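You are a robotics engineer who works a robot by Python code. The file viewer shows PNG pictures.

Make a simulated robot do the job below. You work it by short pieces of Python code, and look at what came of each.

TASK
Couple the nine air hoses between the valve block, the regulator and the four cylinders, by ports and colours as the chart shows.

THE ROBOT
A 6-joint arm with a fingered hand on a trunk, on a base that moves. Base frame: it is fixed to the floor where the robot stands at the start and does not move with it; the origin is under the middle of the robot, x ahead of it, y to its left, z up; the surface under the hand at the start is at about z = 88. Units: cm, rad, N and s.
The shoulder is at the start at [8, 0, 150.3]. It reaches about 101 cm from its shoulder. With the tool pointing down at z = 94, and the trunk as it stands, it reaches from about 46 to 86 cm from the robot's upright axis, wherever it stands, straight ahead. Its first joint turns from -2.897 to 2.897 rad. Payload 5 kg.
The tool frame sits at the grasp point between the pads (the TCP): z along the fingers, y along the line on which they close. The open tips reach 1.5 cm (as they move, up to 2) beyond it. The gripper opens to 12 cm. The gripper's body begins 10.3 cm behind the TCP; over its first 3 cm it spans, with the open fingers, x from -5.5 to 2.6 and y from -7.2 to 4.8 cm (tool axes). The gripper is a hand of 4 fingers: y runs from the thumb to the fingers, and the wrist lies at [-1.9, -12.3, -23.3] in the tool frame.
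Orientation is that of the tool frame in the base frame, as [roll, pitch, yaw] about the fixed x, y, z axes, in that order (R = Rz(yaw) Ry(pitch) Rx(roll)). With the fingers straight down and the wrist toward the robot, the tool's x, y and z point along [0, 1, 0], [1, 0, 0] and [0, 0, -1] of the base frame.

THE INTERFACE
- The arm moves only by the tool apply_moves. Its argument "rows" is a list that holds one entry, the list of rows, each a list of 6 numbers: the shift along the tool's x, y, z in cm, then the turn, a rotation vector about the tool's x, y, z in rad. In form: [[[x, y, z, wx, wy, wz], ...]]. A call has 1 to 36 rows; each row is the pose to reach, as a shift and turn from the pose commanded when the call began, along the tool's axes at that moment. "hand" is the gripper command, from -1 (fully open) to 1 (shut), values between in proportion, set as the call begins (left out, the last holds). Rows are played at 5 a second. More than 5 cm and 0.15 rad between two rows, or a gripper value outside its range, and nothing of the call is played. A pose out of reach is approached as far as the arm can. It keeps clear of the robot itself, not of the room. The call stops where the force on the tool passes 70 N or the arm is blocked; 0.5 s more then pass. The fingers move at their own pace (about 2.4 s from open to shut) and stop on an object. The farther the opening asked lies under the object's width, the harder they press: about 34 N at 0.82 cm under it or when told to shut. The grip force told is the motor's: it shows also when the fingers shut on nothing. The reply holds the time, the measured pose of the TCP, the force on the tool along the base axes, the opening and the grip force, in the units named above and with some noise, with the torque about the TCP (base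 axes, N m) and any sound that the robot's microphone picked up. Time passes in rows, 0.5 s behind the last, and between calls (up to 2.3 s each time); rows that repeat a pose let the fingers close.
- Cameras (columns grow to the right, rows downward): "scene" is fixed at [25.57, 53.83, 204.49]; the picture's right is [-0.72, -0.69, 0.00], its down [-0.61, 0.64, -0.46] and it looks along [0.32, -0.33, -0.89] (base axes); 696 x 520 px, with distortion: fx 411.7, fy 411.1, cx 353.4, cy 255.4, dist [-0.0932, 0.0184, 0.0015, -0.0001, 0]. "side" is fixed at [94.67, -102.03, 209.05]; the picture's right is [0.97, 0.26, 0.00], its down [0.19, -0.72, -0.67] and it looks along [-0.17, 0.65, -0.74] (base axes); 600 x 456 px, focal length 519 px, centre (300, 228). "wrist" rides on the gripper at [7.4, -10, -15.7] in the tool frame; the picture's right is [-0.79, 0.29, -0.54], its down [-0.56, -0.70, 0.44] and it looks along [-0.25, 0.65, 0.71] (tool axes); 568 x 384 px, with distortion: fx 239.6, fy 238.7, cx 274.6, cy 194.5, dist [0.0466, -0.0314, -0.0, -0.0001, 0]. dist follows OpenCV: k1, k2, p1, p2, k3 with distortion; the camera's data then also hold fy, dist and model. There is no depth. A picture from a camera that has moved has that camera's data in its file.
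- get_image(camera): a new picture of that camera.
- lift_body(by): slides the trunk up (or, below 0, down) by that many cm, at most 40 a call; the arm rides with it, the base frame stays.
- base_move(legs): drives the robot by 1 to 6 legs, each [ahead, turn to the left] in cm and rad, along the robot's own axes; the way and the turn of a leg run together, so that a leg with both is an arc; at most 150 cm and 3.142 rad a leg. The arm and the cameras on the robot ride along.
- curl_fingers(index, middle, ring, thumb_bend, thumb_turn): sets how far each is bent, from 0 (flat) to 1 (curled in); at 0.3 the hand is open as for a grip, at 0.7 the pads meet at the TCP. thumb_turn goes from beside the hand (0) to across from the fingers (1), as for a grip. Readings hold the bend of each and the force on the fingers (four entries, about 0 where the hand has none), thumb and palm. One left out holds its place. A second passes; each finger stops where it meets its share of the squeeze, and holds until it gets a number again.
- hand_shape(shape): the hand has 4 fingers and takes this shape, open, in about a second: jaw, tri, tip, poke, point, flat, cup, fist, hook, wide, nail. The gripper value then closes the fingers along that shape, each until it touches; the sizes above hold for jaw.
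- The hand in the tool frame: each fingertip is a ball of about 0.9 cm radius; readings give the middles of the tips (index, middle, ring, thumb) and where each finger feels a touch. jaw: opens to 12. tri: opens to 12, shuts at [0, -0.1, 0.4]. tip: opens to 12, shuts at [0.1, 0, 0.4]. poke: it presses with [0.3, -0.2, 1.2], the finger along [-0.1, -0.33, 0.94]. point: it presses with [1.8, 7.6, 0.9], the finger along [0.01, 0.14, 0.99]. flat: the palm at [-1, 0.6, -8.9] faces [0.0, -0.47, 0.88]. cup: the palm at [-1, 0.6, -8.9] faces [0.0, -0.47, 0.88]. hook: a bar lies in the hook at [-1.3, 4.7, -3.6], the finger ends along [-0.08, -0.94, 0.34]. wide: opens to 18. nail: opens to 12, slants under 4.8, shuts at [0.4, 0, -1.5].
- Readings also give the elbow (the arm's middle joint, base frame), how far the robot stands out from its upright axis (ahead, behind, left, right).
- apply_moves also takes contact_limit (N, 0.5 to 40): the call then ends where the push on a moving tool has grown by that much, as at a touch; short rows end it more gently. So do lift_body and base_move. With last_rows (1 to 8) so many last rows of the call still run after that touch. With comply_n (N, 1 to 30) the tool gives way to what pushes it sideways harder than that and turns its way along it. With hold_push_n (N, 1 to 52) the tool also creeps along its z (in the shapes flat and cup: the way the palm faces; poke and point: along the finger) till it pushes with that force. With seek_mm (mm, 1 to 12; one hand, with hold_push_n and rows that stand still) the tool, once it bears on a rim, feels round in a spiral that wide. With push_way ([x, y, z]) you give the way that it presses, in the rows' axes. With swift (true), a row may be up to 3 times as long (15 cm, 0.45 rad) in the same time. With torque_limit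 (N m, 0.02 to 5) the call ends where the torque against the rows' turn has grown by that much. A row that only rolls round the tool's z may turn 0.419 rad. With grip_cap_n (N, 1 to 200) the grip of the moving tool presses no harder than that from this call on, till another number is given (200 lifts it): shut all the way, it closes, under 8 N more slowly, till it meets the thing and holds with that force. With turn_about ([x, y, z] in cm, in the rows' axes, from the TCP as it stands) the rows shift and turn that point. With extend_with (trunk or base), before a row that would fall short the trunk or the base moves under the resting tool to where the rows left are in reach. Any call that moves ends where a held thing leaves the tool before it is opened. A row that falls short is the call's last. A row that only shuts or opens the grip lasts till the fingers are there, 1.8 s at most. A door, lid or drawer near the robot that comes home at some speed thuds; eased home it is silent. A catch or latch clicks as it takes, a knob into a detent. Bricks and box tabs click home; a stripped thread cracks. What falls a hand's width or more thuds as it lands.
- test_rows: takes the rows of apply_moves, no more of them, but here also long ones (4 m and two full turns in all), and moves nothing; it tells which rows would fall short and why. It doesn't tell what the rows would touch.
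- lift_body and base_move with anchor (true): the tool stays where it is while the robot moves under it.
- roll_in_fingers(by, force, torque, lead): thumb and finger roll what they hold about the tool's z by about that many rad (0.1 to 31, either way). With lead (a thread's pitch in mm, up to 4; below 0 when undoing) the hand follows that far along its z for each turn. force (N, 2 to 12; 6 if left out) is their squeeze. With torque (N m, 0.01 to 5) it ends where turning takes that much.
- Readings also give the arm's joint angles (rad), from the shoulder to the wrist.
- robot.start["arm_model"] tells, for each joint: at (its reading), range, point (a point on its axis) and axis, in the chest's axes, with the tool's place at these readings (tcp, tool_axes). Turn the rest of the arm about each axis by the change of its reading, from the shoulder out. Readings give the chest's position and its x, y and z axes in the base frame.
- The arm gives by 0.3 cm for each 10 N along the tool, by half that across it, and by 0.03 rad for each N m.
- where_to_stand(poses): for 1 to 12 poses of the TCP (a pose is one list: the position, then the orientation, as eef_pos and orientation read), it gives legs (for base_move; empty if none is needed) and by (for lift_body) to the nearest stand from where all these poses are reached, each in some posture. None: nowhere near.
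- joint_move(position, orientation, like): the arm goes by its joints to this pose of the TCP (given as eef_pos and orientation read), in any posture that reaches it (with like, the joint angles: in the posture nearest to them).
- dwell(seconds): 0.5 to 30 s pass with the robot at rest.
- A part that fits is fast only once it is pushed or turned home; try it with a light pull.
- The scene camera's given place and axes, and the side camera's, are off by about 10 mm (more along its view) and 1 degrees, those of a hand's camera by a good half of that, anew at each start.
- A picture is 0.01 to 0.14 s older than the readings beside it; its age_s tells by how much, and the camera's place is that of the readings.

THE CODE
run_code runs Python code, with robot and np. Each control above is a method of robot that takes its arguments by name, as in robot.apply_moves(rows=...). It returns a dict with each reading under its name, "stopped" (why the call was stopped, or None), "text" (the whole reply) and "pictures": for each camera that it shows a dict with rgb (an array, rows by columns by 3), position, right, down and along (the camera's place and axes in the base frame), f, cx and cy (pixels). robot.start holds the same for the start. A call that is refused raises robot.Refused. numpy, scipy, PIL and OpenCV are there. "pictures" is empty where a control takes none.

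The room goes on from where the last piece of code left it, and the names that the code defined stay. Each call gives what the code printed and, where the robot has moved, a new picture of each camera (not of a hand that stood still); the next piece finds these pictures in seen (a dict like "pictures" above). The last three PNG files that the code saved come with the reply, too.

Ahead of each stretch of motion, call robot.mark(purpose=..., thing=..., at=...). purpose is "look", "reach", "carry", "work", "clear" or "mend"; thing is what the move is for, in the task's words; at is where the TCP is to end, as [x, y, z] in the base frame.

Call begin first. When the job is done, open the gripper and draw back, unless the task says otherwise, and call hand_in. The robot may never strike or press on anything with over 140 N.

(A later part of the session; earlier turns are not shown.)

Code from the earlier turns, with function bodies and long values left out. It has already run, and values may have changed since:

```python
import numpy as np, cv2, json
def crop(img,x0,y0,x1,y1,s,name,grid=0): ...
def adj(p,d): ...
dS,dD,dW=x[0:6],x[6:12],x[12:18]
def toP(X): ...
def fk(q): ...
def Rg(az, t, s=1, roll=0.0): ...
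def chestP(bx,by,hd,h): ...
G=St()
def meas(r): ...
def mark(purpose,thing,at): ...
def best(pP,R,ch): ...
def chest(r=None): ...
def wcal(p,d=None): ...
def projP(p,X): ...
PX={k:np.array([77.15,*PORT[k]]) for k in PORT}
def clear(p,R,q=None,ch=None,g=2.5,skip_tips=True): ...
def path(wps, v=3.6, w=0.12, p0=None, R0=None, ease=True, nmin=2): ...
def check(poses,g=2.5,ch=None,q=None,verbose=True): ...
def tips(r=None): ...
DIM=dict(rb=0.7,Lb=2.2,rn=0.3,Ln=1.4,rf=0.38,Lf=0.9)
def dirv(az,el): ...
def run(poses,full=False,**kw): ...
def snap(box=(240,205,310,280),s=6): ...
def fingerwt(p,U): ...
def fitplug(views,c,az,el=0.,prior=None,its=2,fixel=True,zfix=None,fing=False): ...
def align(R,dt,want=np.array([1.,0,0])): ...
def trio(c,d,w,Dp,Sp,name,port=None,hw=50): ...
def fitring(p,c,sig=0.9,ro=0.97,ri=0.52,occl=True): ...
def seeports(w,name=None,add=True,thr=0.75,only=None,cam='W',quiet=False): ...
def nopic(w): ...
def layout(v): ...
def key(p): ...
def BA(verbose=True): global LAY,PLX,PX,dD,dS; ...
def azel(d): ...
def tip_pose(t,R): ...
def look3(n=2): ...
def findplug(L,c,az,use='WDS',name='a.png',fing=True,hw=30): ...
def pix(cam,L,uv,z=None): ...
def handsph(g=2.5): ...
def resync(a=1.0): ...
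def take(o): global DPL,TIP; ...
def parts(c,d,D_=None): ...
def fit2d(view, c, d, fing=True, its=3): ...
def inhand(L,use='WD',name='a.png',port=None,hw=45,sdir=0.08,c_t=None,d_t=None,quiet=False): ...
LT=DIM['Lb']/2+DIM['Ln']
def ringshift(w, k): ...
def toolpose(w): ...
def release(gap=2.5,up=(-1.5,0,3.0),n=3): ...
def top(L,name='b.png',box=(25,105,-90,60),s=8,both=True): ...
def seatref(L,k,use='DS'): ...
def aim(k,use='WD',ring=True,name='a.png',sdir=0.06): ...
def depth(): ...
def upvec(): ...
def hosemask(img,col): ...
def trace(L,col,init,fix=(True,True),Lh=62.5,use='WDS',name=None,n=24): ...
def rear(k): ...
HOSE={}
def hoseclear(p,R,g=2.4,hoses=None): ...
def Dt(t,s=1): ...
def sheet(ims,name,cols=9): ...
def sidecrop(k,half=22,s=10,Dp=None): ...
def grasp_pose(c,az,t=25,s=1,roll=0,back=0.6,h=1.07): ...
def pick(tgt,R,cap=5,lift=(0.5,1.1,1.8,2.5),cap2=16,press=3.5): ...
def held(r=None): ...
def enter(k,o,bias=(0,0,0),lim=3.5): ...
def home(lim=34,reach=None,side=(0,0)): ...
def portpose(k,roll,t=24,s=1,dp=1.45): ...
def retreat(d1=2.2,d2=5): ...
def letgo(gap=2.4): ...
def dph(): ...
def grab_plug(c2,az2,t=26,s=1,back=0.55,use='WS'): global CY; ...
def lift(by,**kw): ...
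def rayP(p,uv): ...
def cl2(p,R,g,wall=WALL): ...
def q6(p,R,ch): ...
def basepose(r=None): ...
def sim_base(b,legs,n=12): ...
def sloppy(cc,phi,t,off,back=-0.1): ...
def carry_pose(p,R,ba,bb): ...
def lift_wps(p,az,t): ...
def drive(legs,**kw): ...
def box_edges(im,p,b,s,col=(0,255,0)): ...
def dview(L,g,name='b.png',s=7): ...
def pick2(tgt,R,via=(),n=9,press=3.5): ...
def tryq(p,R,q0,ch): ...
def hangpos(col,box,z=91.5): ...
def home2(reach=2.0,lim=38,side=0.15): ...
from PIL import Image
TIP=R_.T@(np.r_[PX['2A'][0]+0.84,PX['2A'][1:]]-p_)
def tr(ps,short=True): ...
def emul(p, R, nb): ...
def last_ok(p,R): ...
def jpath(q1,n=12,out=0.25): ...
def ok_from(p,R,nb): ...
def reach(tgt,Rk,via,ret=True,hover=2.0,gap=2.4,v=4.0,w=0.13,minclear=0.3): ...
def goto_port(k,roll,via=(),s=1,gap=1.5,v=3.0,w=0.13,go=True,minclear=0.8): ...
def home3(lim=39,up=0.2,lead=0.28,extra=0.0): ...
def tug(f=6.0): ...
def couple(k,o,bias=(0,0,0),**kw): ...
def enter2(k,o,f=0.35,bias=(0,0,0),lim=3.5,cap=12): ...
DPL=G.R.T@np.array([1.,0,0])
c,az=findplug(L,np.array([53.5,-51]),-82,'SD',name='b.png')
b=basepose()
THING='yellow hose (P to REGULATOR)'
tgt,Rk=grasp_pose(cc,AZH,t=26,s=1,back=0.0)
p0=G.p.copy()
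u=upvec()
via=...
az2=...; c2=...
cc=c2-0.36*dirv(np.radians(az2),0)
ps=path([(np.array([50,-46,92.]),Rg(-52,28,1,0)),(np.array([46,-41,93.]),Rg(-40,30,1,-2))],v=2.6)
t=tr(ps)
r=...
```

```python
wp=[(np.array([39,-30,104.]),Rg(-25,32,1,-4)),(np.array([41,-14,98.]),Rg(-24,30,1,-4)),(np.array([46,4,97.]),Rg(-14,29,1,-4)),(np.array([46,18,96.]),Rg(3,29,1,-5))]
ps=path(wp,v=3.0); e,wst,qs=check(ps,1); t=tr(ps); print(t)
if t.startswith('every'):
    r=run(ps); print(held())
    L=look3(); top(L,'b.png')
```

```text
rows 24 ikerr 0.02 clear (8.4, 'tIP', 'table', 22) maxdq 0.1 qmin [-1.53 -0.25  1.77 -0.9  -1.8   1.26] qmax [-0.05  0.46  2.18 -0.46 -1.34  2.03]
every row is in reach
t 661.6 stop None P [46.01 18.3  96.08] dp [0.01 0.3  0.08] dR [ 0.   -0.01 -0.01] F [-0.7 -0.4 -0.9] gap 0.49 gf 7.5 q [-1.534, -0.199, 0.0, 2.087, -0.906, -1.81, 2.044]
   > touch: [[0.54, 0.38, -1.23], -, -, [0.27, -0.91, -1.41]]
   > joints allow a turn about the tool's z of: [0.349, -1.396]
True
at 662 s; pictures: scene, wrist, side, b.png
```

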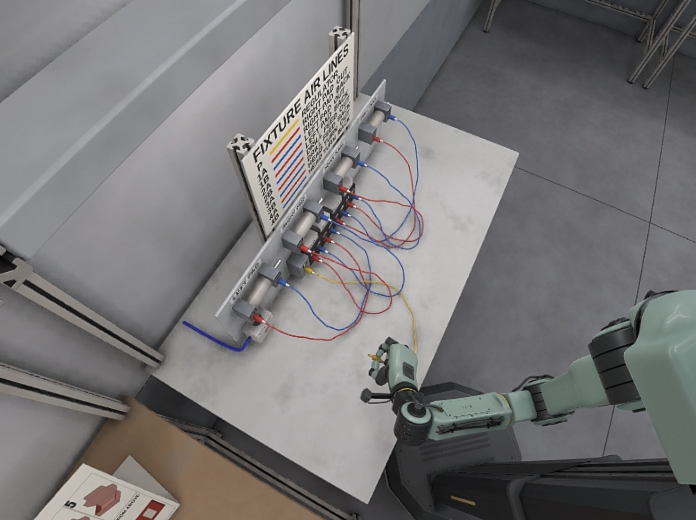

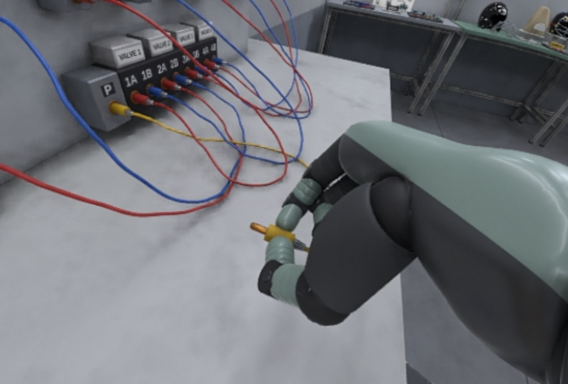

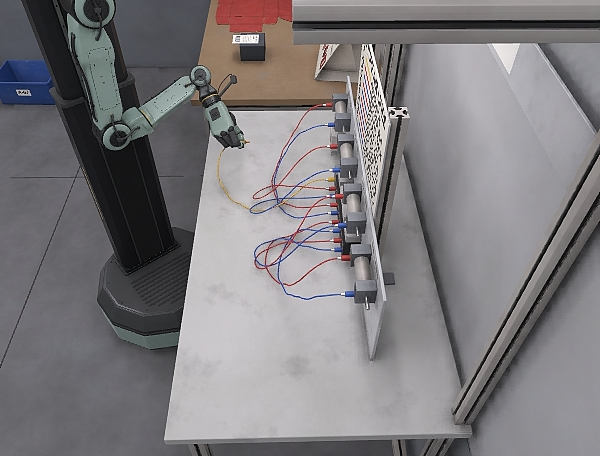

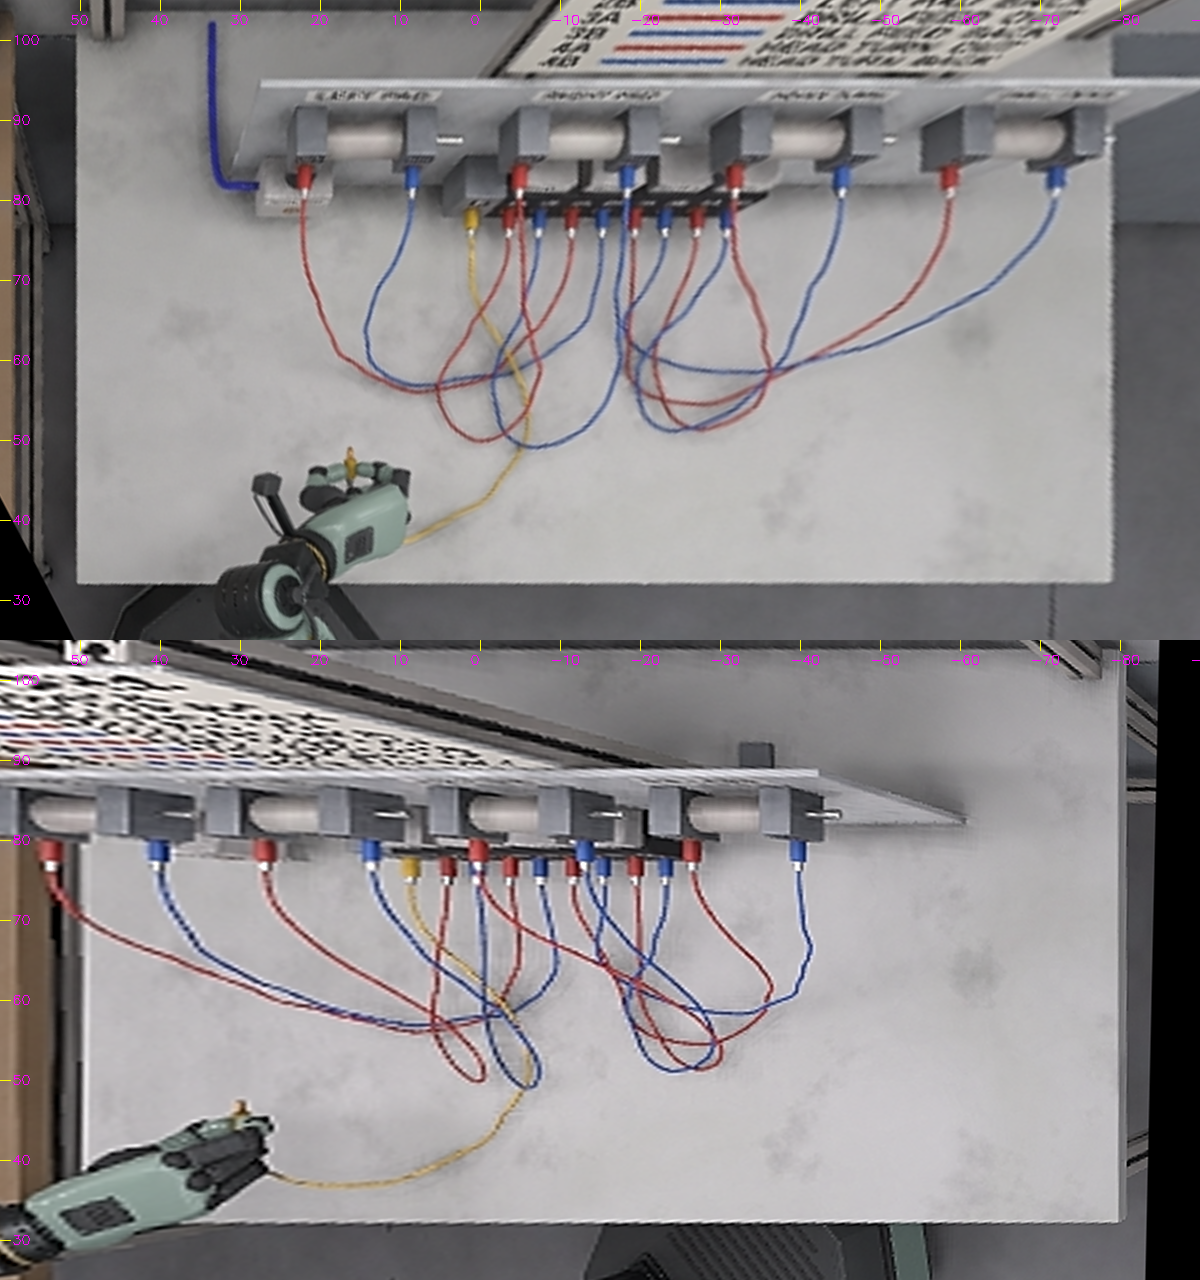

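```python
wp=[(np.array([42.5,30,95.]),Rg(27,29,1,-5)),(np.array([38.5,39,94.5]),Rg(48,28,1,-5))]
ps=path(wp,v=2.8); e,wst,qs=check(ps,1); t=tr(ps); print(t)
if t.startswith('every'):
    r=run(ps); print(held())
    L=look3(); top(L,'b.png')
```

```text
rows 11 ikerr 0.01 clear (6.9, 'tIP', 'table', 9) maxdq 0.07 qmin [-2.06 -0.26  2.09 -0.91 -1.81  1.9 ] qmax [-1.53 -0.2   2.1  -0.84 -1.59  2.04]
every row is in reach
t 664.3 stop None P [38.6  39.26 94.64] dp [0.1  0.26 0.14] dR [ 0.   -0.01 -0.01] F [-0.3  0.2 -0.6] gap 0.46 gf 7.4 q [-2.061, -0.255, 0.0, 2.094, -0.848, -1.599, 1.909]
   > touch: [[0.52, 0.41, -1.19], -, -, [0.33, -0.94, -1.46]]
   > joints allow a turn about the tool's z of: [0.698, -1.047]
True
at 665 s; pictures: scene, wrist, side, b.png
```

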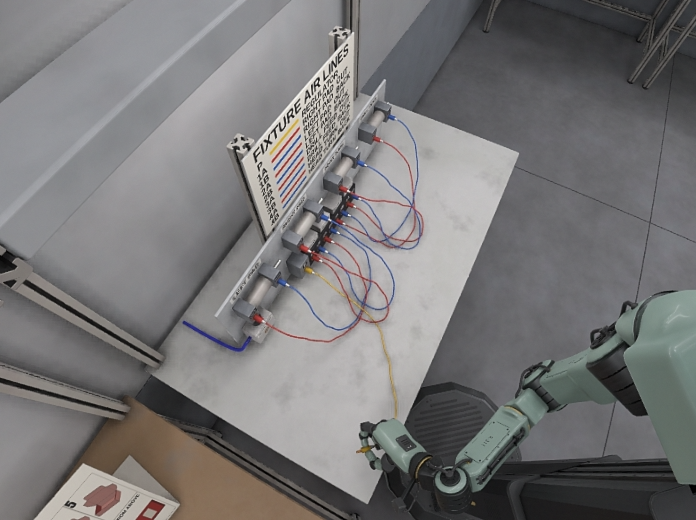

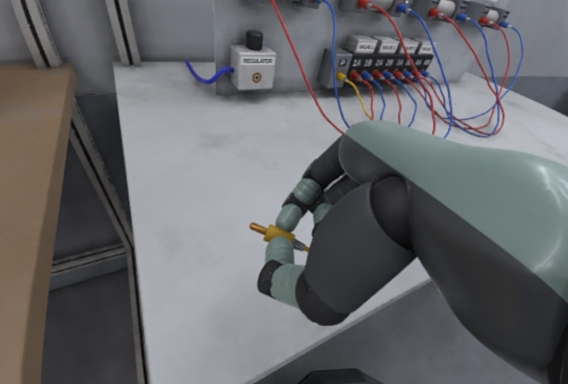

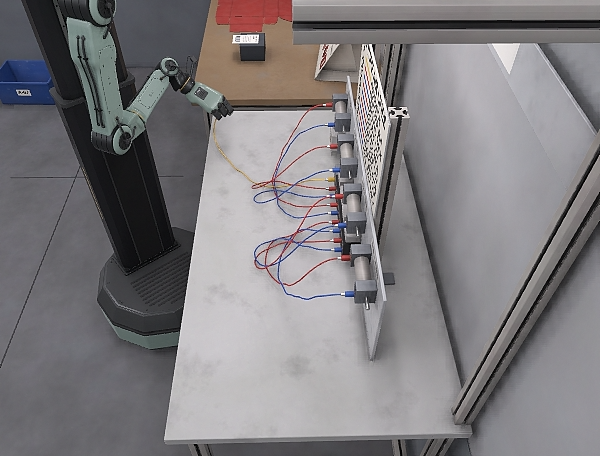

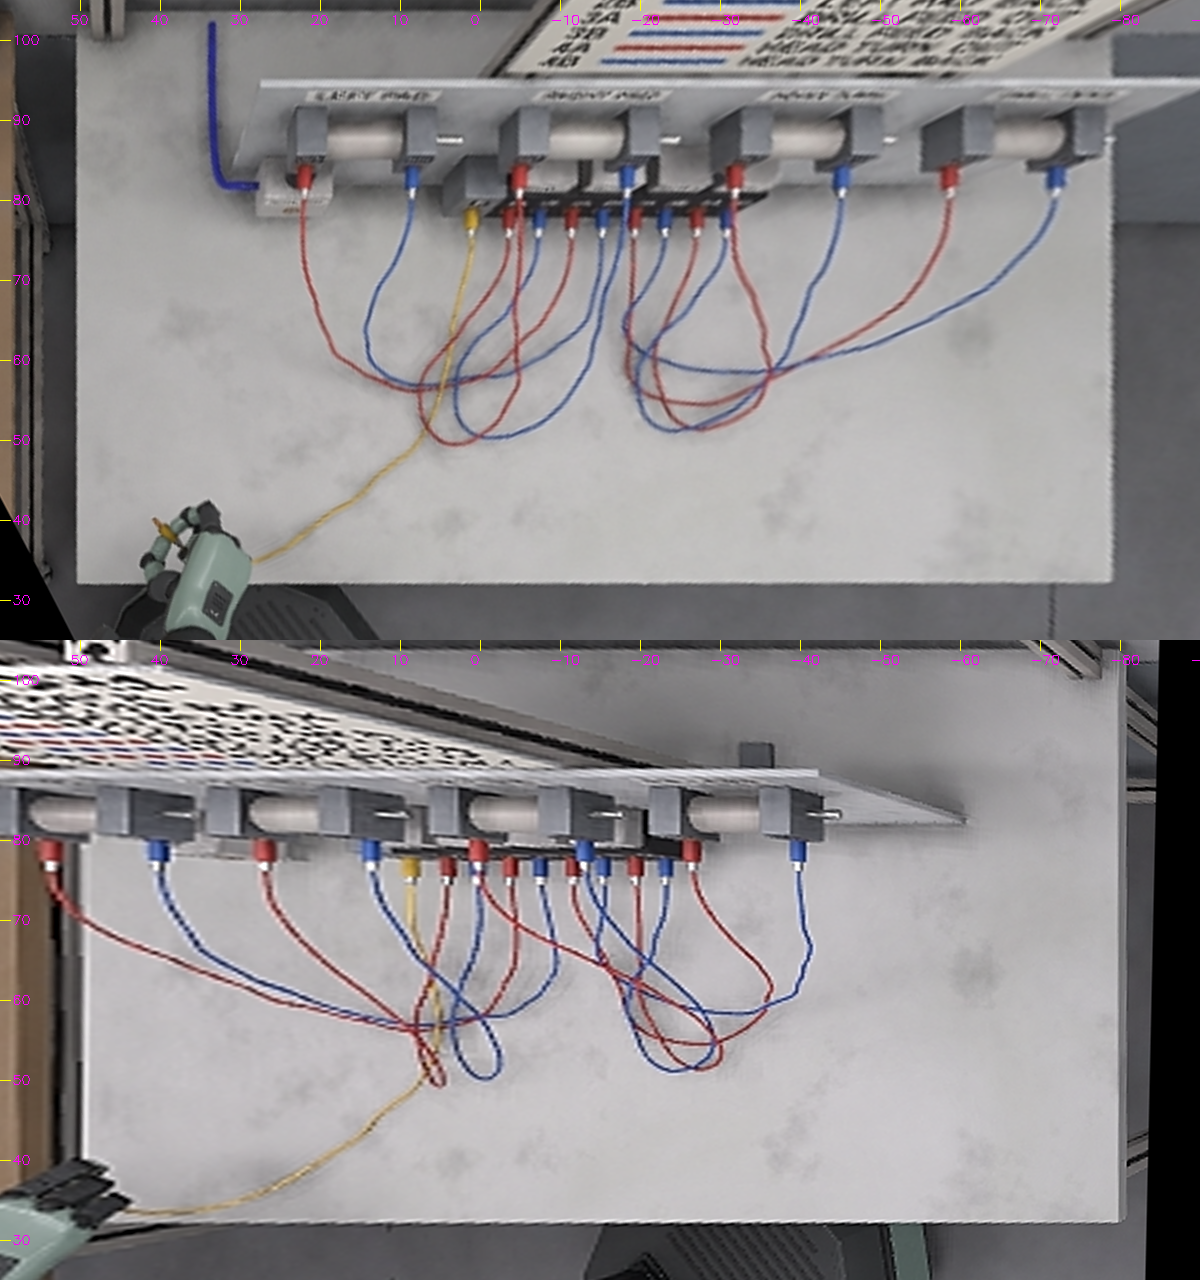

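```python
HOSE.clear()
HOSE['R3']=np.array([(74,25.6,107.3),(70,25.2,105.3),(66.7,24.3,101.9),(63.1,22.1,97.8),(60.2,19.7,93.3),(57,13,89.3)],float)
HOSE['B2']=np.array([(74,14.4,107.3),(70,14.8,105),(66,16,100.5),(61,16,94),(57.5,11,89)],float)
for cam,p in (('S',adj(L[2],dS)),('D',adj(L[1],dD)),('W',wcal(L[0]))):
    im=p['rgb'].copy()
    for k,X in HOSE.items():
        for uv in projP(p,X): cv2.circle(im,(int(round(uv[0])),int(round(uv[1]))),2,(0,255,0),1)
    globals()['im'+cam]=im
sheet([cv2.resize(imS[250:370,230:390],None,fx=4,fy=4),cv2.resize(imD[90:210,240:360],None,fx=4,fy=4),cv2.resize(imW[0:160,220:400],None,fx=3,fy=3)],'a.png')
o=inhand(L,'WS',None,None,sdir=0.3); take(o); t_=np.degrees(np.arctan2(DPL[2],abs(DPL[0])))
for ro in (-15,-28,-36,-44):
    Rin=align(Rg(0,t_,1,ro),DPL)
    for g_ in (-1.8,1.5):
        p_=tip_pose(PX['REG']+[g_,0,0],Rin); print(ro,g_,hoseclear(p_,Rin,1.0)[:1],clear(p_,Rin,g=1.0),[q6(p_+[1.5,0,0],Rin,chestP(b[0],b[1],b[2],h)) for h in (140,136,132)])
```

```text
WS az,el [42.3  0.4] tip [40.13 41.02 95.71] tool c [ 0.39 -0.22 -1.01] res 1.2 
TIP [2.53 0.01 0.16] DPL [0.87 0.09 0.48] t 28.5
-15 -1.8 [(-2.0, 'R3', 'palm', [67.0, 24.0, 102.0])] (3.3, 'iDIP', 'reg') ['1.22/1.59', '1.32/1.65', '1.40/1.71']
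-15 1.5 [(-1.7, 'R3', 'palm', [68.0, 25.0, 104.0])] (-0.0, 'iDIP', 'reg') ['1.07/1.54', '1.17/1.60', '1.26/1.65']
-28 -1.8 [(-0.9, 'R3', 'edge1', [65.0, 23.0, 100.0])] (3.3, 'iDIP', 'reg') ['1.04/1.60', '1.16/1.64', '1.26/1.68']
-28 1.5 [(-0.2, 'R3', 'palm', [68.0, 25.0, 104.0])] (-0.0, 'iDIP', 'reg') ['0.85/1.55', '0.99/1.59', '1.11/1.63']
-36 -1.8 [(-0.0, 'R3', 'edge1', [65.0, 24.0, 101.0])] (3.0, 'tIP', 'table') ['0.89/1.61', '1.04/1.64', '1.16/1.67']
-36 1.5 [(0.5, 'R3', 'edge1', [67.0, 24.0, 102.0])] (-0.0, 'iDIP', 'reg') ['0.66/1.56', '0.86/1.60', '1.00/1.63']
-44 -1.8 [(0.8, 'R3', 'edge1', [65.0, 24.0, 101.0])] (2.6, 'tIP', 'table') ['0.72/1.63', '0.91/1.65', '1.05/1.66']
-44 1.5 [(1.1, 'R3', 'edge1', [67.0, 24.0, 102.0])] (-0.0, 'iDIP', 'reg') ['0.25/1.57', '0.68/1.61', '0.87/1.63']
at 665 s; pictures: a.png
```

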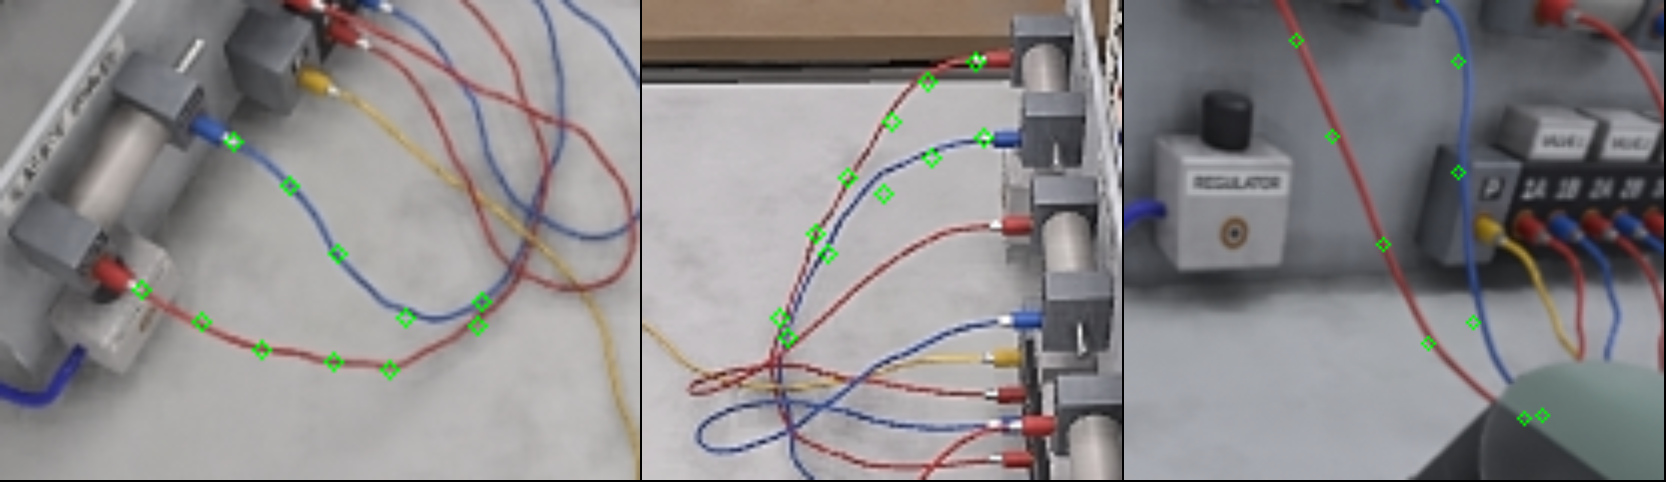

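```python
Rin=Rg(0,t_,1,-40); print(Rin@DPL)
mid=(np.array([63,38.5,95.5]),Rg(20,t_,1,-22))
ps1=path([(np.array([50,40.5,96.]),Rg(34,t_,1,-12)),mid],v=3.0); e,wst,qs=check(ps1,1); print(tr(ps1))
for h in (148,140,132): print(h,q6(*mid,chestP(b[0],b[1],b[2],h)))
ch=chestP(b[0],b[1],b[2],132); bq=best(*mid,ch)
pf=tip_pose(PX['REG']-[1.5,0,0],Rin)
ps2=path([(pf+[-2.2,8,0.6],Rg(5,t_,1,-36)),(pf+[-0.6,2,0.1],Rin),(pf,Rin)],v=2.4,p0=mid[0],R0=mid[1]); e,wst,qs=check(ps2,1,ch=ch,q=bq[0])
print([hoseclear(p,R,1.0)[0][0] for p,R in ps2]); print((fk(qs[-1])[2]@ch[1].T+ch[0]).round(0))
print(clear(pf+[3.3,0,0],Rin,g=1.0))
```

```text
[ 1.   -0.07  0.06]
rows 11 ikerr 0.02 clear (6.7, 'tIP', 'table', 10) maxdq 0.11 qmin [-2.06 -0.26  1.27 -1.13 -1.64  1.88] qmax [-1.71  0.35  2.09 -0.85 -1.6   2.05]
every row is in reach
148 1.27/1.62
140 1.49/1.71
132 1.65/1.79
rows 11 ikerr 0.01 clear (2.6, 'tIP', 'table', 10) maxdq 0.11 qmin [-1.71  0.42  1.02 -1.43 -1.79  1.64] qmax [-1.45  0.62  1.65 -1.19 -1.74  1.9 ]
[10.0, 9.2, 8.3, 7.4, 6.5, 5.7, 4.5, 3.3, 2.4, 1.9, 1.3]
[[  9.  14. 143.]
 [  9.  14. 132.]
 [ 31.  28. 101.]
 [ 41.  34.  98.]
 [ 60.  46. 100.]
 [ 63.  39.  99.]]
(-0.0, 'iDIP', 'reg')
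at 665 s; pictures: scene, wrist, side
```

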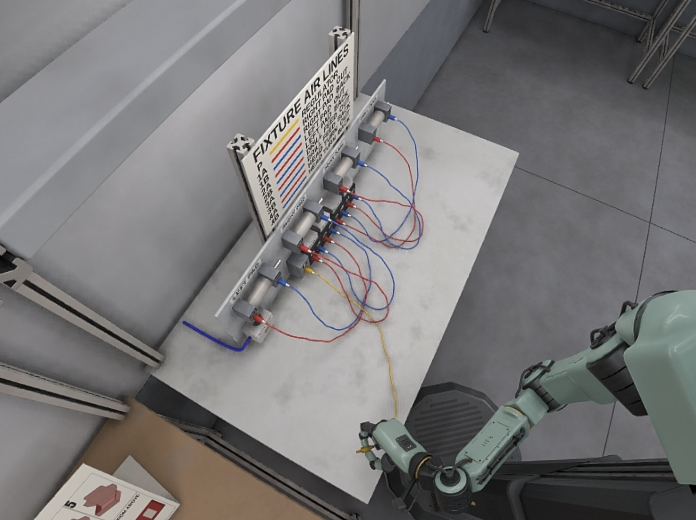

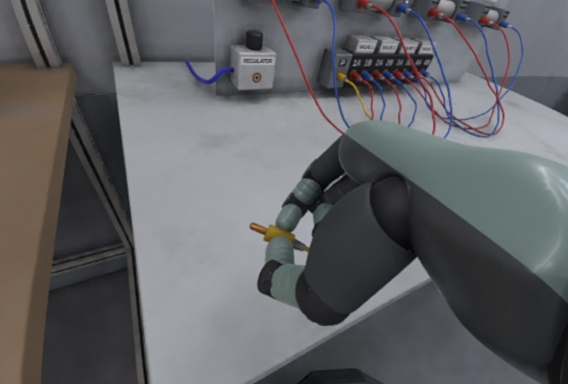

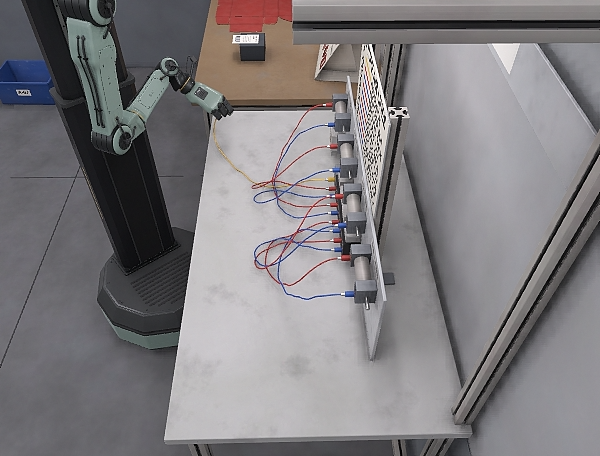

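```python
Rin=Rg(0,t_,1,-38); pf=tip_pose(PX['REG']-[1.5,0,0],Rin)
for h in (132,135,137):
    ch=chestP(b[0],b[1],b[2],h)
    for nm,(p,R) in (('mid',mid),('pre',(pf,Rin)),('push',(pf+[4.6,0,0],Rin))):
        bq=best(p,R,ch); print(h,nm,bq[0].round(2),(fk(bq[0])[2]@ch[1].T+ch[0]).round(0)[2:5].tolist())
```

```text
132 mid [-1.71  0.42  1.65 -1.19 -1.79  1.64] [[23.0, 29.0, 96.0], [31.0, 37.0, 98.0], [45.0, 52.0, 109.0]]
132 pre [-1.45  0.6   1.08 -1.4  -1.74  1.88] [[31.0, 28.0, 101.0], [41.0, 34.0, 98.0], [60.0, 46.0, 100.0]]
132 push [-1.41  0.75  0.82 -1.39 -1.68  1.99] [[36.0, 29.0, 105.0], [45.0, 34.0, 101.0], [65.0, 46.0, 101.0]]
135 mid [-1.71  0.39  1.59 -1.17 -1.76  1.71] [[22.0, 28.0, 99.0], [30.0, 36.0, 100.0], [45.0, 52.0, 109.0]]
135 pre [-1.45  0.61  0.98 -1.39 -1.72  1.97] [[31.0, 28.0, 104.0], [41.0, 34.0, 100.0], [60.0, 46.0, 101.0]]
135 push [-1.41  0.77  0.68 -1.37 -1.66  2.1 ] [[36.0, 29.0, 108.0], [45.0, 34.0, 103.0], [65.0, 46.0, 101.0]]
137 mid [-1.71  0.38  1.56 -1.16 -1.74  1.76] [[22.0, 28.0, 101.0], [30.0, 36.0, 101.0], [45.0, 52.0, 109.0]]
137 pre [-1.45  0.62  0.91 -1.38 -1.71  2.04] [[32.0, 28.0, 106.0], [41.0, 34.0, 102.0], [61.0, 46.0, 101.0]]
137 push [-1.41  0.81  0.55 -1.37 -1.64  2.2 ] [[37.0, 30.0, 112.0], [45.0, 35.0, 106.0], [65.0, 46.0, 101.0]]
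at 665 s; pictures: none, as the robot has not moved
```

```python
mark('carry',THING,PX['REG']-[1,0,0])
r=run(ps1); print(held())
if held():
    r=lift(-15,anchor=True); print(chest()[0]); resync(1.0)
    L=look3(); o=inhand(L,'WS','a.png',None,sdir=0.3); take(o); t_=np.degrees(np.arctan2(DPL[2],abs(DPL[0])))
    Rin=Rg(0,t_,1,-38); pf=tip_pose(PX['REG']-[1.5,0,0],Rin)
    ps2=path([(pf+[-2.2,8,0.6],Rg(5,t_,1,-35)),(pf+[-0.6,2,0.1],Rin),(pf,Rin)],v=2.4); e,wst,qs=check(ps2,1); t=tr(ps2); print(t,Rin@DPL)
    if t.startswith('every') and wst[0]>1 and held() and abs(t_-28)<6:
        r=run(ps2); print(held()); L,o=aim('REG',sdir=0.2); top(L,'b.png')
```

```text
t 667.3 stop None P [63.19 38.41 95.44] dp [ 0.19 -0.09 -0.06] dR [0.   0.01 0.  ] F [-0.5  0.1 -0.2] gap 0.44 gf 7.1 q [-1.709, 0.353, 0.0, 1.271, -1.127, -1.609, 2.04]
   > touch: [[0.66, 0.38, -1.11], -, -, [0.34, -0.84, -1.31]]
   > joints allow a turn about the tool's z of: [1.047, -4.712]
True
t 670.2 stop None P [63.06 38.5  95.34] dp [ 0.06 -0.   -0.16] dR [0.   0.01 0.01] F [0.3 0.5 1. ] gap 0.54 gf 7.5 q [-1.709, 0.408, 0.0, 1.63, -1.176, -1.78, 1.658]
   > touch: [[0.47, 0.42, -1.24], -, -, [0.27, -0.9, -1.31]]
[  3.78  20.51 133.06]
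WS az,el [15.5  2.6] tip [65.1  39.69 96.54] tool c [ 0.45 -0.24 -1.12] res 0.8 
TIP [ 2.61 -0.01  0.  ] DPL [0.88 0.1  0.46] t 27.6
rows 10 ikerr 0.02 clear (2.7, 'tIP', 'table', 8) maxdq 0.13 qmin [-1.71  0.41  1.01 -1.39 -1.78  1.66] qmax [-1.45  0.63  1.63 -1.18 -1.74  1.92]
every row is in reach [ 1.   -0.08  0.06]
t 672.7 stop None P [73.2  23.81 92.55] dp [-0.06 -0.01 -0.08] dR [-0. -0. -0.] F [ 0.7  0.2 -0.5] gap 0.54 gf 6.9 q [-1.447, 0.609, 0.0, 1.037, -1.395, -1.74, 1.908]
   > touch: [[0.53, 0.33, -1.21], -, -, [0.31, -0.91, -1.46]]
   > joints allow a turn about the tool's z of: [1.047, -3.84]
True
ring REG shift [-0.08  0.03 -0.15] [28.43  0.8   1.  ]
W az,el [-4.2  3.4] tip [75.66 24.51 93.62] tool c [ 0.45 -0.28 -1.09] res 0.6 ('tip-port', array([-1.42, -0.06,  0.04]))
WD az,el [-2.8  3.8] tip [75.68 24.45 93.59] tool c [ 0.41 -0.22 -0.99] res 1.3 ('tip-port', array([-1.4 , -0.12,  0.01]))
at 673 s; pictures: scene, wrist, side, a.png, b.png
```

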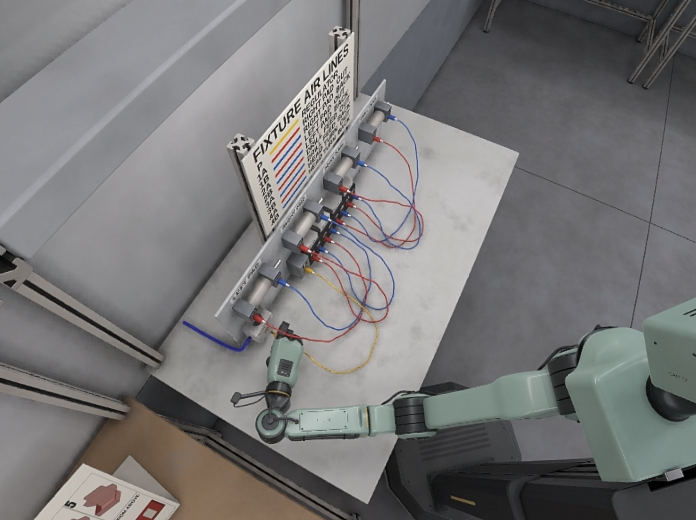

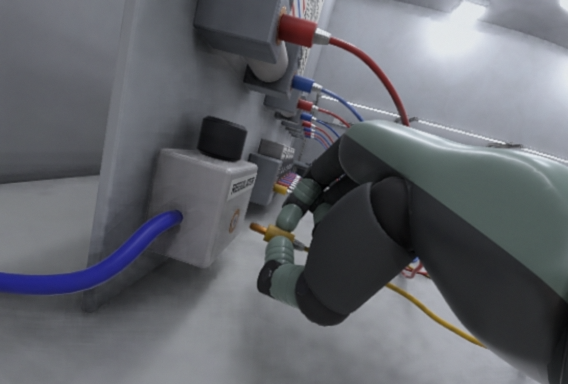

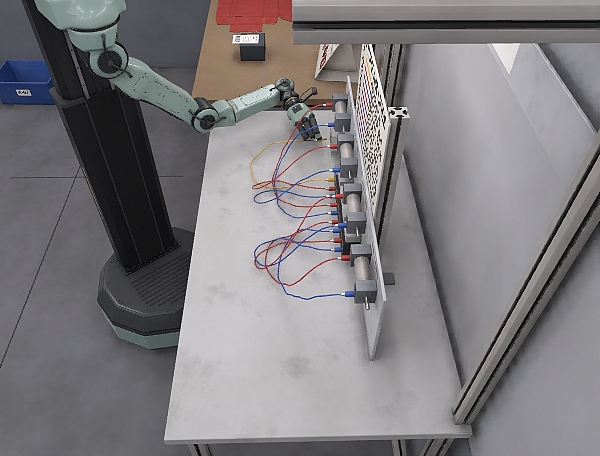

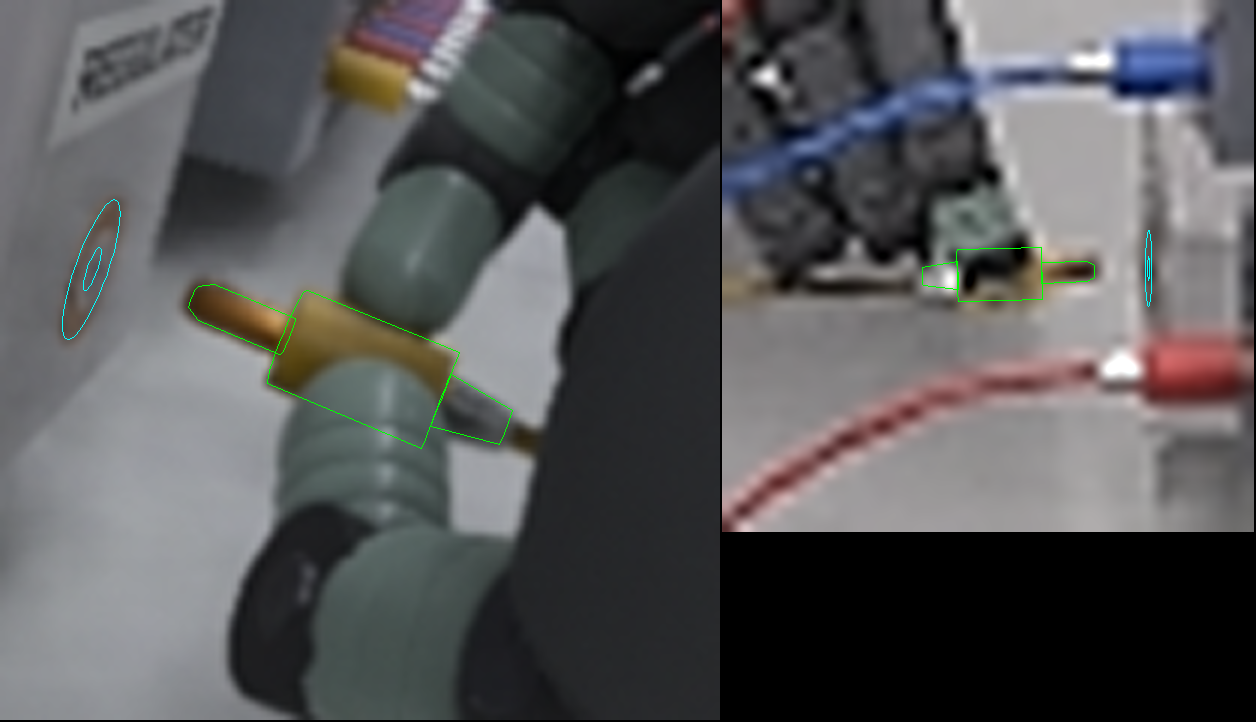

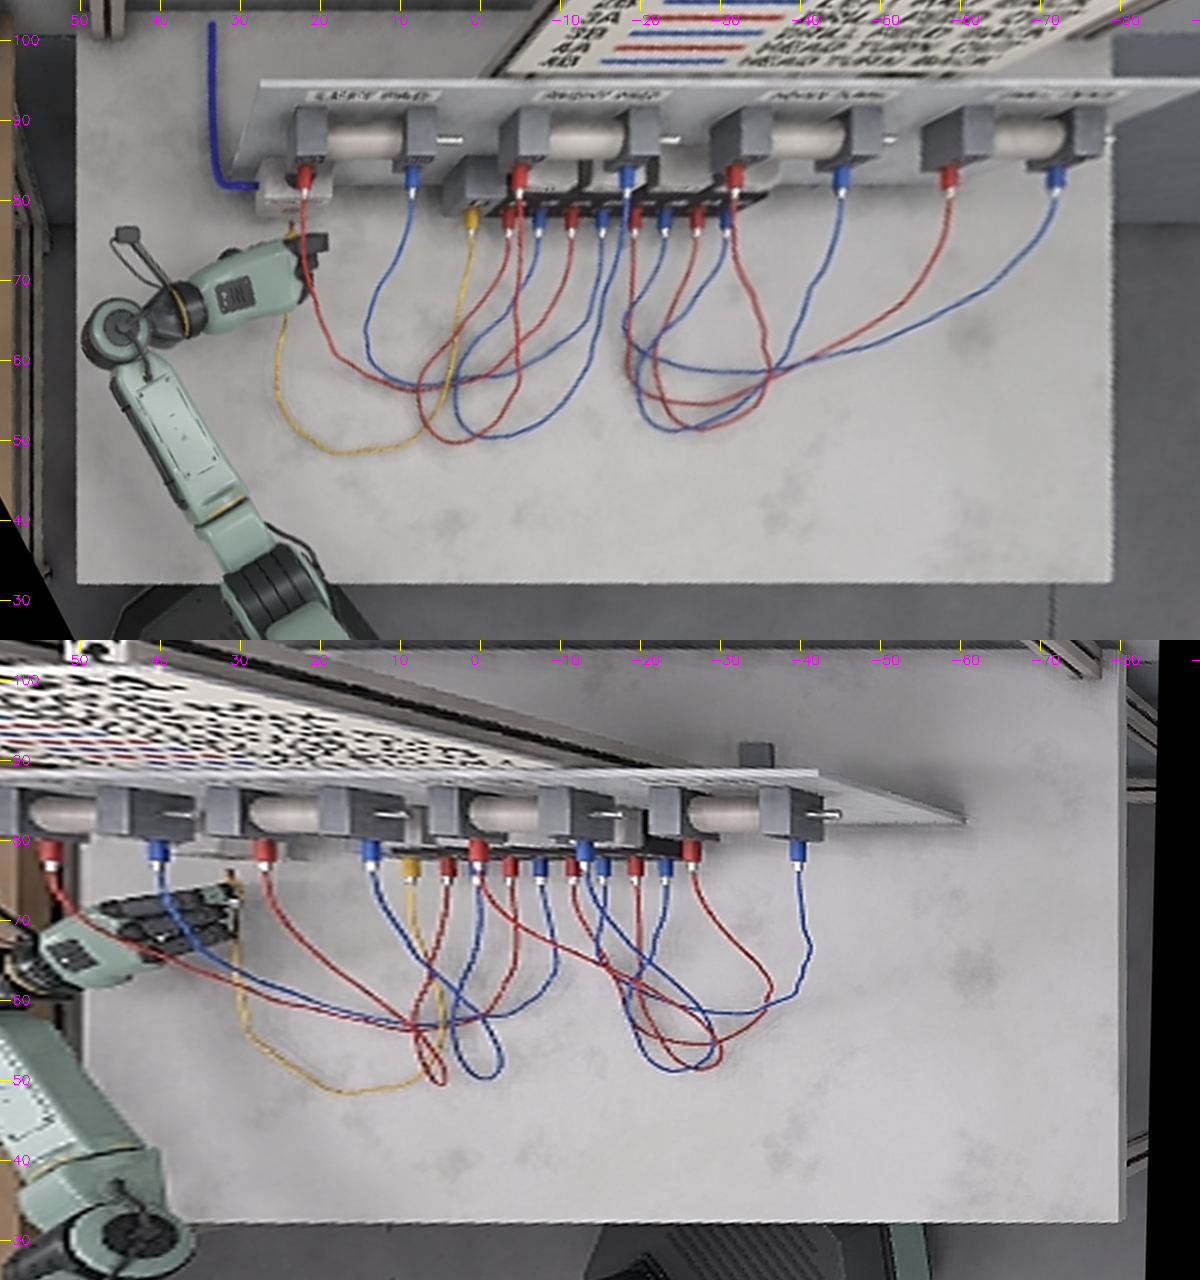

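```python
dp=enter2('REG',o,f=0.15,bias=(0,0.0,0.02),cap=16)
if dp>0.15 and held():
    Ct=TIP-(LT+0.15)*DPL
    p_,R_=meas(G.last); off=(PX['REG']-(p_+R_@Ct)); off[0]=0; print(off)
    off=off+upvec()*0.08
    ps=[(G.p+[0.09*i,0,0]+off*min(1,i/5),G.R) for i in range(1,9)]
    r=run(ps,hand=1.0,grip_cap_n=18,contact_limit=12); depth(); print(r['finger forces'],tips()[[0,3]])
w_,a=snap((235,195,325,275),8); sheet([a,sidecrop('REG')],'tmp.png')
```

```text
TIP [ 2.59 -0.02  0.09] DPL [0.89 0.08 0.44] t 26.4
t 675.4 stop stopped in row 10: the force on the tool changed by as much as was asked; the commanded pose now lies on the row's line, as far along as the tool got P [74.95 23.83 92.7 ] dp [ 0.   -0.01 -0.06] dR [ 0. -0.  0.] F [ 0.7 -1.1  0.9] gap 0.51 gf 14.3 q [-1.433, 0.661, 0.0, 0.949, -1.382, -1.714, 1.932]
   > touch: [[0.58, 0.52, -0.94], -, -, [0.31, -0.87, -1.03]]
   > joints allow a turn about the tool's z of: [0.698, -4.712]
   > stopped in row 10: the force on the tool changed by as much as was asked; the commanded pose now lies on the row's line, as far along as the tool got
   finger forces [12.4, 0.0, 0.0, 0.0, 11.0, 0.1]
   depth 0.35
[ 0.   -0.09  0.18]
t 677.5 stop None P [75.38 23.91 92.84] dp [-0.28  0.11 -0.16] dR [ 0.  0. -0.] F [-4.8 -0.7 -0.5] gap 0.36 gf 18.0 q [-1.429, 0.679, 0.0, 0.923, -1.381, -1.71, 1.937]
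   > touch: [[0.36, 0.49, -0.76], -, -, [0.19, -0.78, -1.0]]
   > joints allow a turn about the tool's z of: [0.524, -4.538]
   depth 0.78
[17.6, 0.0, 0.0, 0.0, 17.5, 0.0] [[75.19 23.95 94.62]
 [74.98 26.   93.13]]
at 677 s; pictures: scene, wrist, side, tmp.png
```

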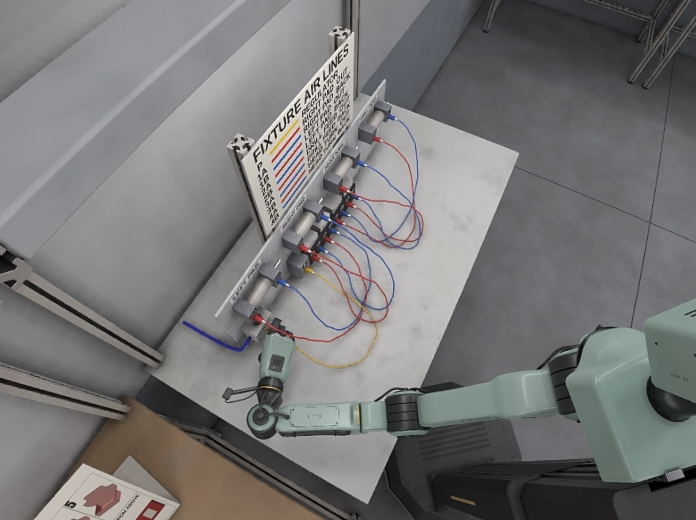

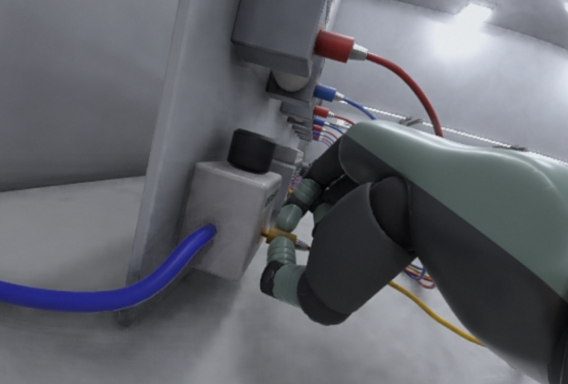

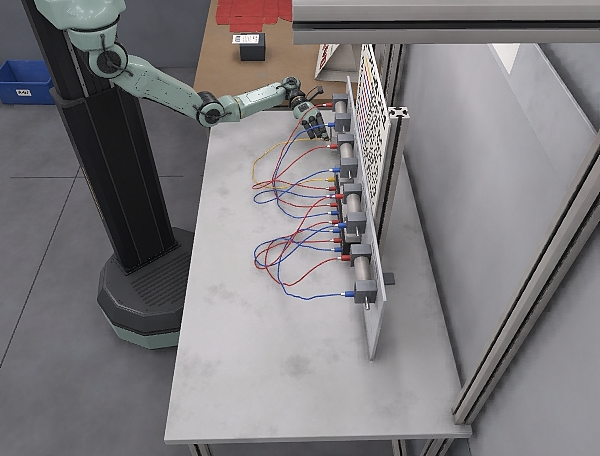

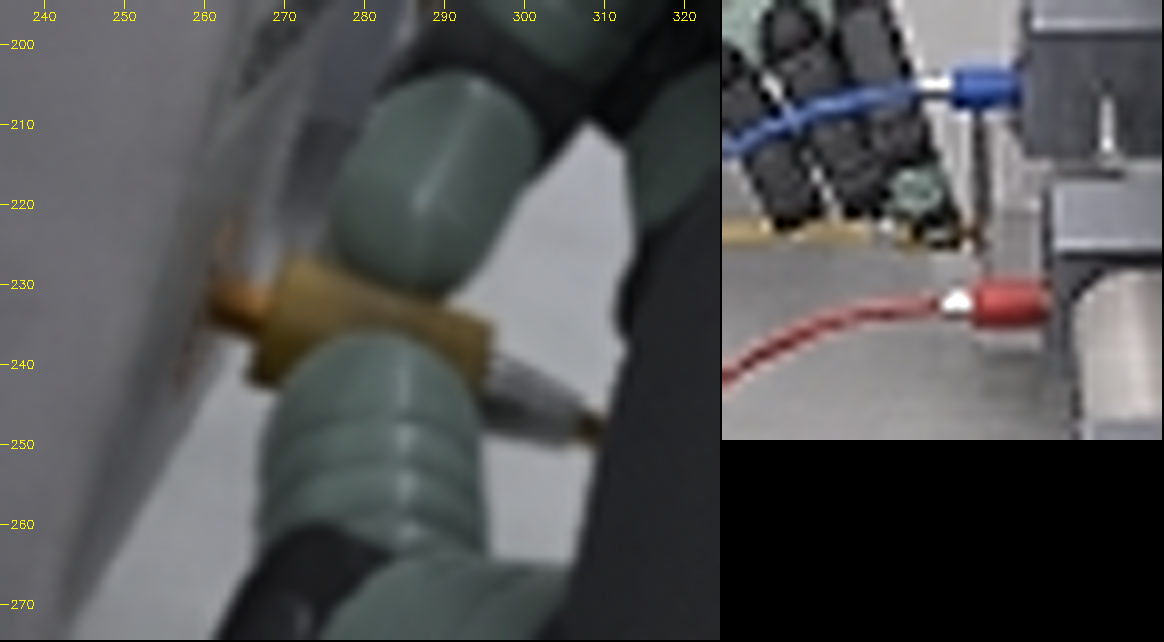

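```python
DPL=G.R.T@np.array([1.,0,0])
ok=home3(up=0.12,lead=0.2,extra=-0.35); print('SNAP',ok)
if ok and held(): print('pull',tug())
print(tips()[[0,3]])
w_,a=snap((235,195,325,275),8); sheet([a,sidecrop('REG')],'tmp.png')
```

```text
depth 0.78
t 679.8 stop None P [76.31 24.02 92.87] dp [-1.34 -0.01 -0.1 ] dR [ 0.   -0.   -0.01] F [-33.2  -3.3  -0.2] gap 0.32 gf 34.4 q [-1.422, 0.731, 0.0, 0.813, -1.375, -1.702, 1.993]
   > touch: [[0.48, 0.62, -0.66], -, -, [0.08, -0.81, -0.93]]
   > joints allow a turn about the tool's z of: [0.349, -4.189]
   > heard: snap
   depth 1.71
   finger forces [49.1, 0.0, 0.0, 0.0, 31.1, 0.0] [0.59, 1.05, -1.3] [0.13, -1.38, -1.69] side up,y -2.2 2.1
SNAP True
t 680.7 stop None P [75.61 23.9  92.84] dp [ 0.15 -0.06 -0.13] dR [ 0.  0. -0.] F [ 8.1 -1.8 -1.2] gap 0.19 gf 33.7 q [-1.429, 0.684, 0.0, 0.916, -1.379, -1.709, 1.943]
   > touch: [[0.54, 0.47, -0.82], -, -, [0.31, -0.78, -0.91]]
   > joints allow a turn about the tool's z of: [0.698, -4.712]
   depth 1.01
pull 8.122160774507336
[[75.46 23.94 94.56]
 [75.15 25.99 93.14]]
at 681 s; pictures: scene, wrist, side, tmp.png
```

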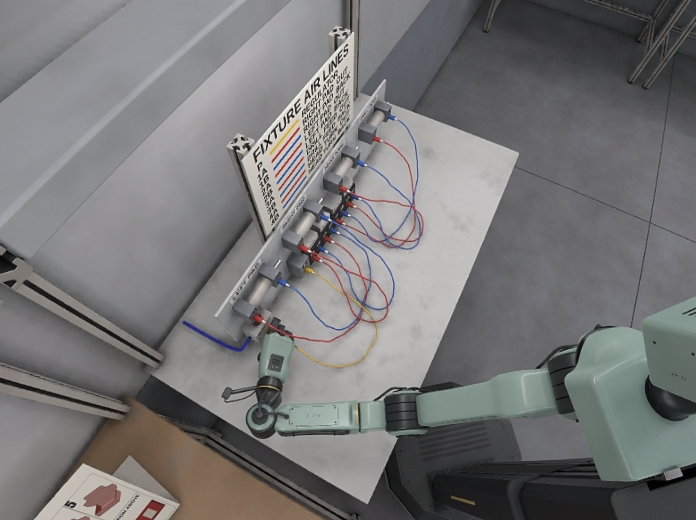

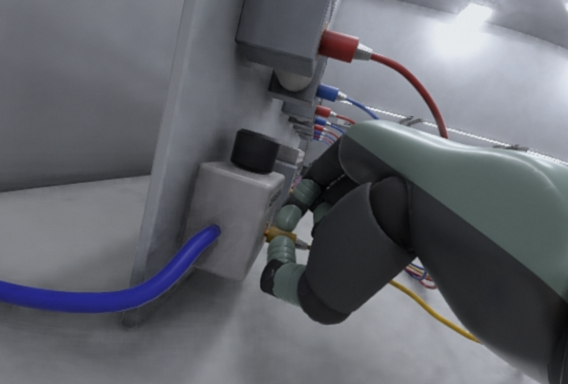

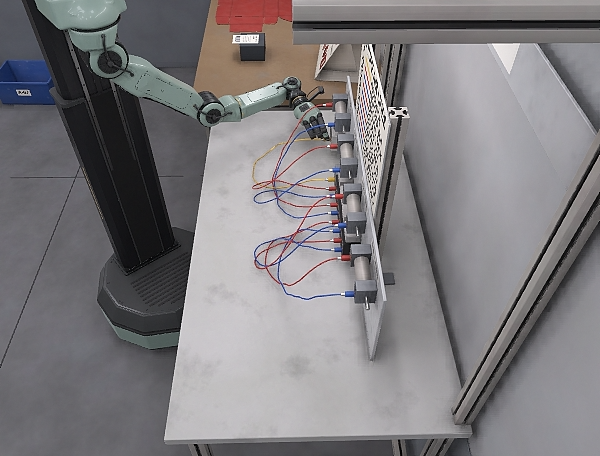

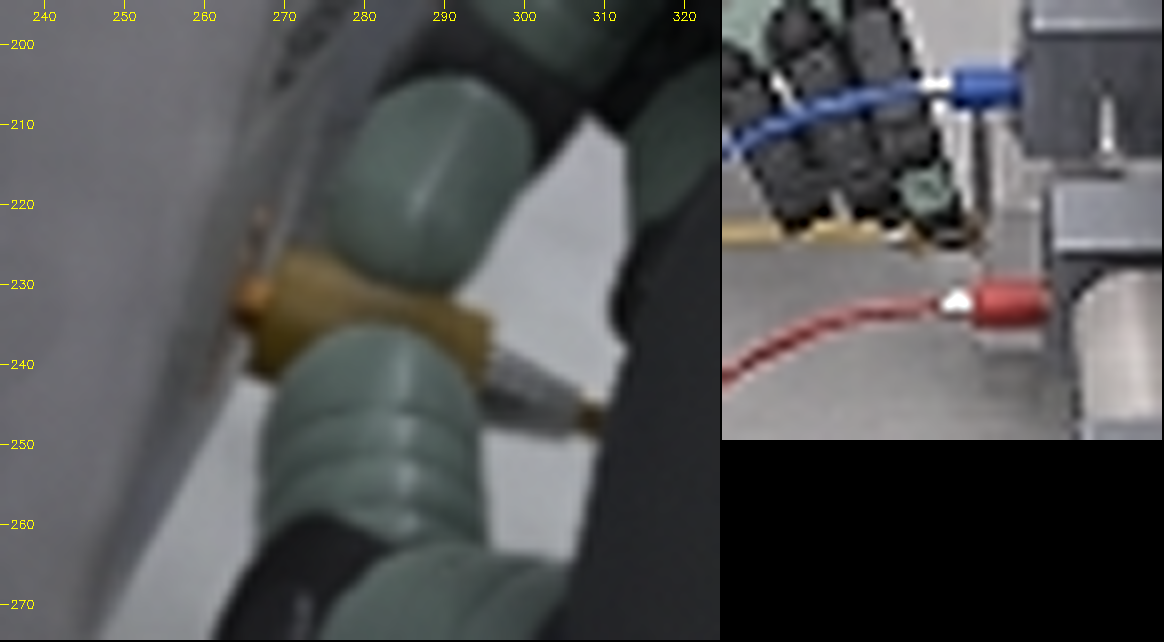

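```python
L=look3()
print(G.p, toP(G.last['eef_pos']), toP(G.last['wrist_force']), G.last['finger_gap'], G.last['finger forces'])
print('tips',tips()); print('DPL',DPL,'TIP',TIP,'DIM',DIM, 'tip0',G.tip0,G.gap)
print('upvec',upvec(),'R',G.R)
Image.fromarray(L[0]['rgb']).resize((1136,768),Image.LANCZOS).save('a.png')
crop(L[0]['rgb'],235,195,325,275,9,'b.png',10)
u=projP(adj(L[1],dD),PX['REG']-[1,0,0])[0]; crop(L[1]['rgb'],int(u[0])-35,int(u[1])-35,int(u[0])+35,int(u[1])+35,11,'c.png')
```

```text
[75.46 23.96 92.97] [75.61 23.9  92.84] [ 8.12 -1.81 -1.2 ] 0.19 [32.0, 0.0, 0.0, 0.0, 29.8, 0.1]
tips [[75.46 23.94 94.56]
 [71.39 27.5  97.13]
 [69.08 27.61 96.82]
 [75.15 25.99 93.14]]
DPL [0.89 0.01 0.46] TIP [ 2.59 -0.02  0.09] DIM {'rb': np.float64(0.6602698019543856), 'Lb': np.float64(2.1624099174326203), 'rn': 0.26, 'Ln': 1.36, 'rf': 0.36, 'Lf': 0.9} tip0 [75.55 24.52 93.42] 1.4000490141303317
upvec [0.   0.62 0.79] R [[ 0.89  0.01  0.46]
 [ 0.29 -0.79 -0.54]
 [ 0.36  0.62 -0.7 ]]
at 681 s; pictures: a.png, b.png, c.png
```

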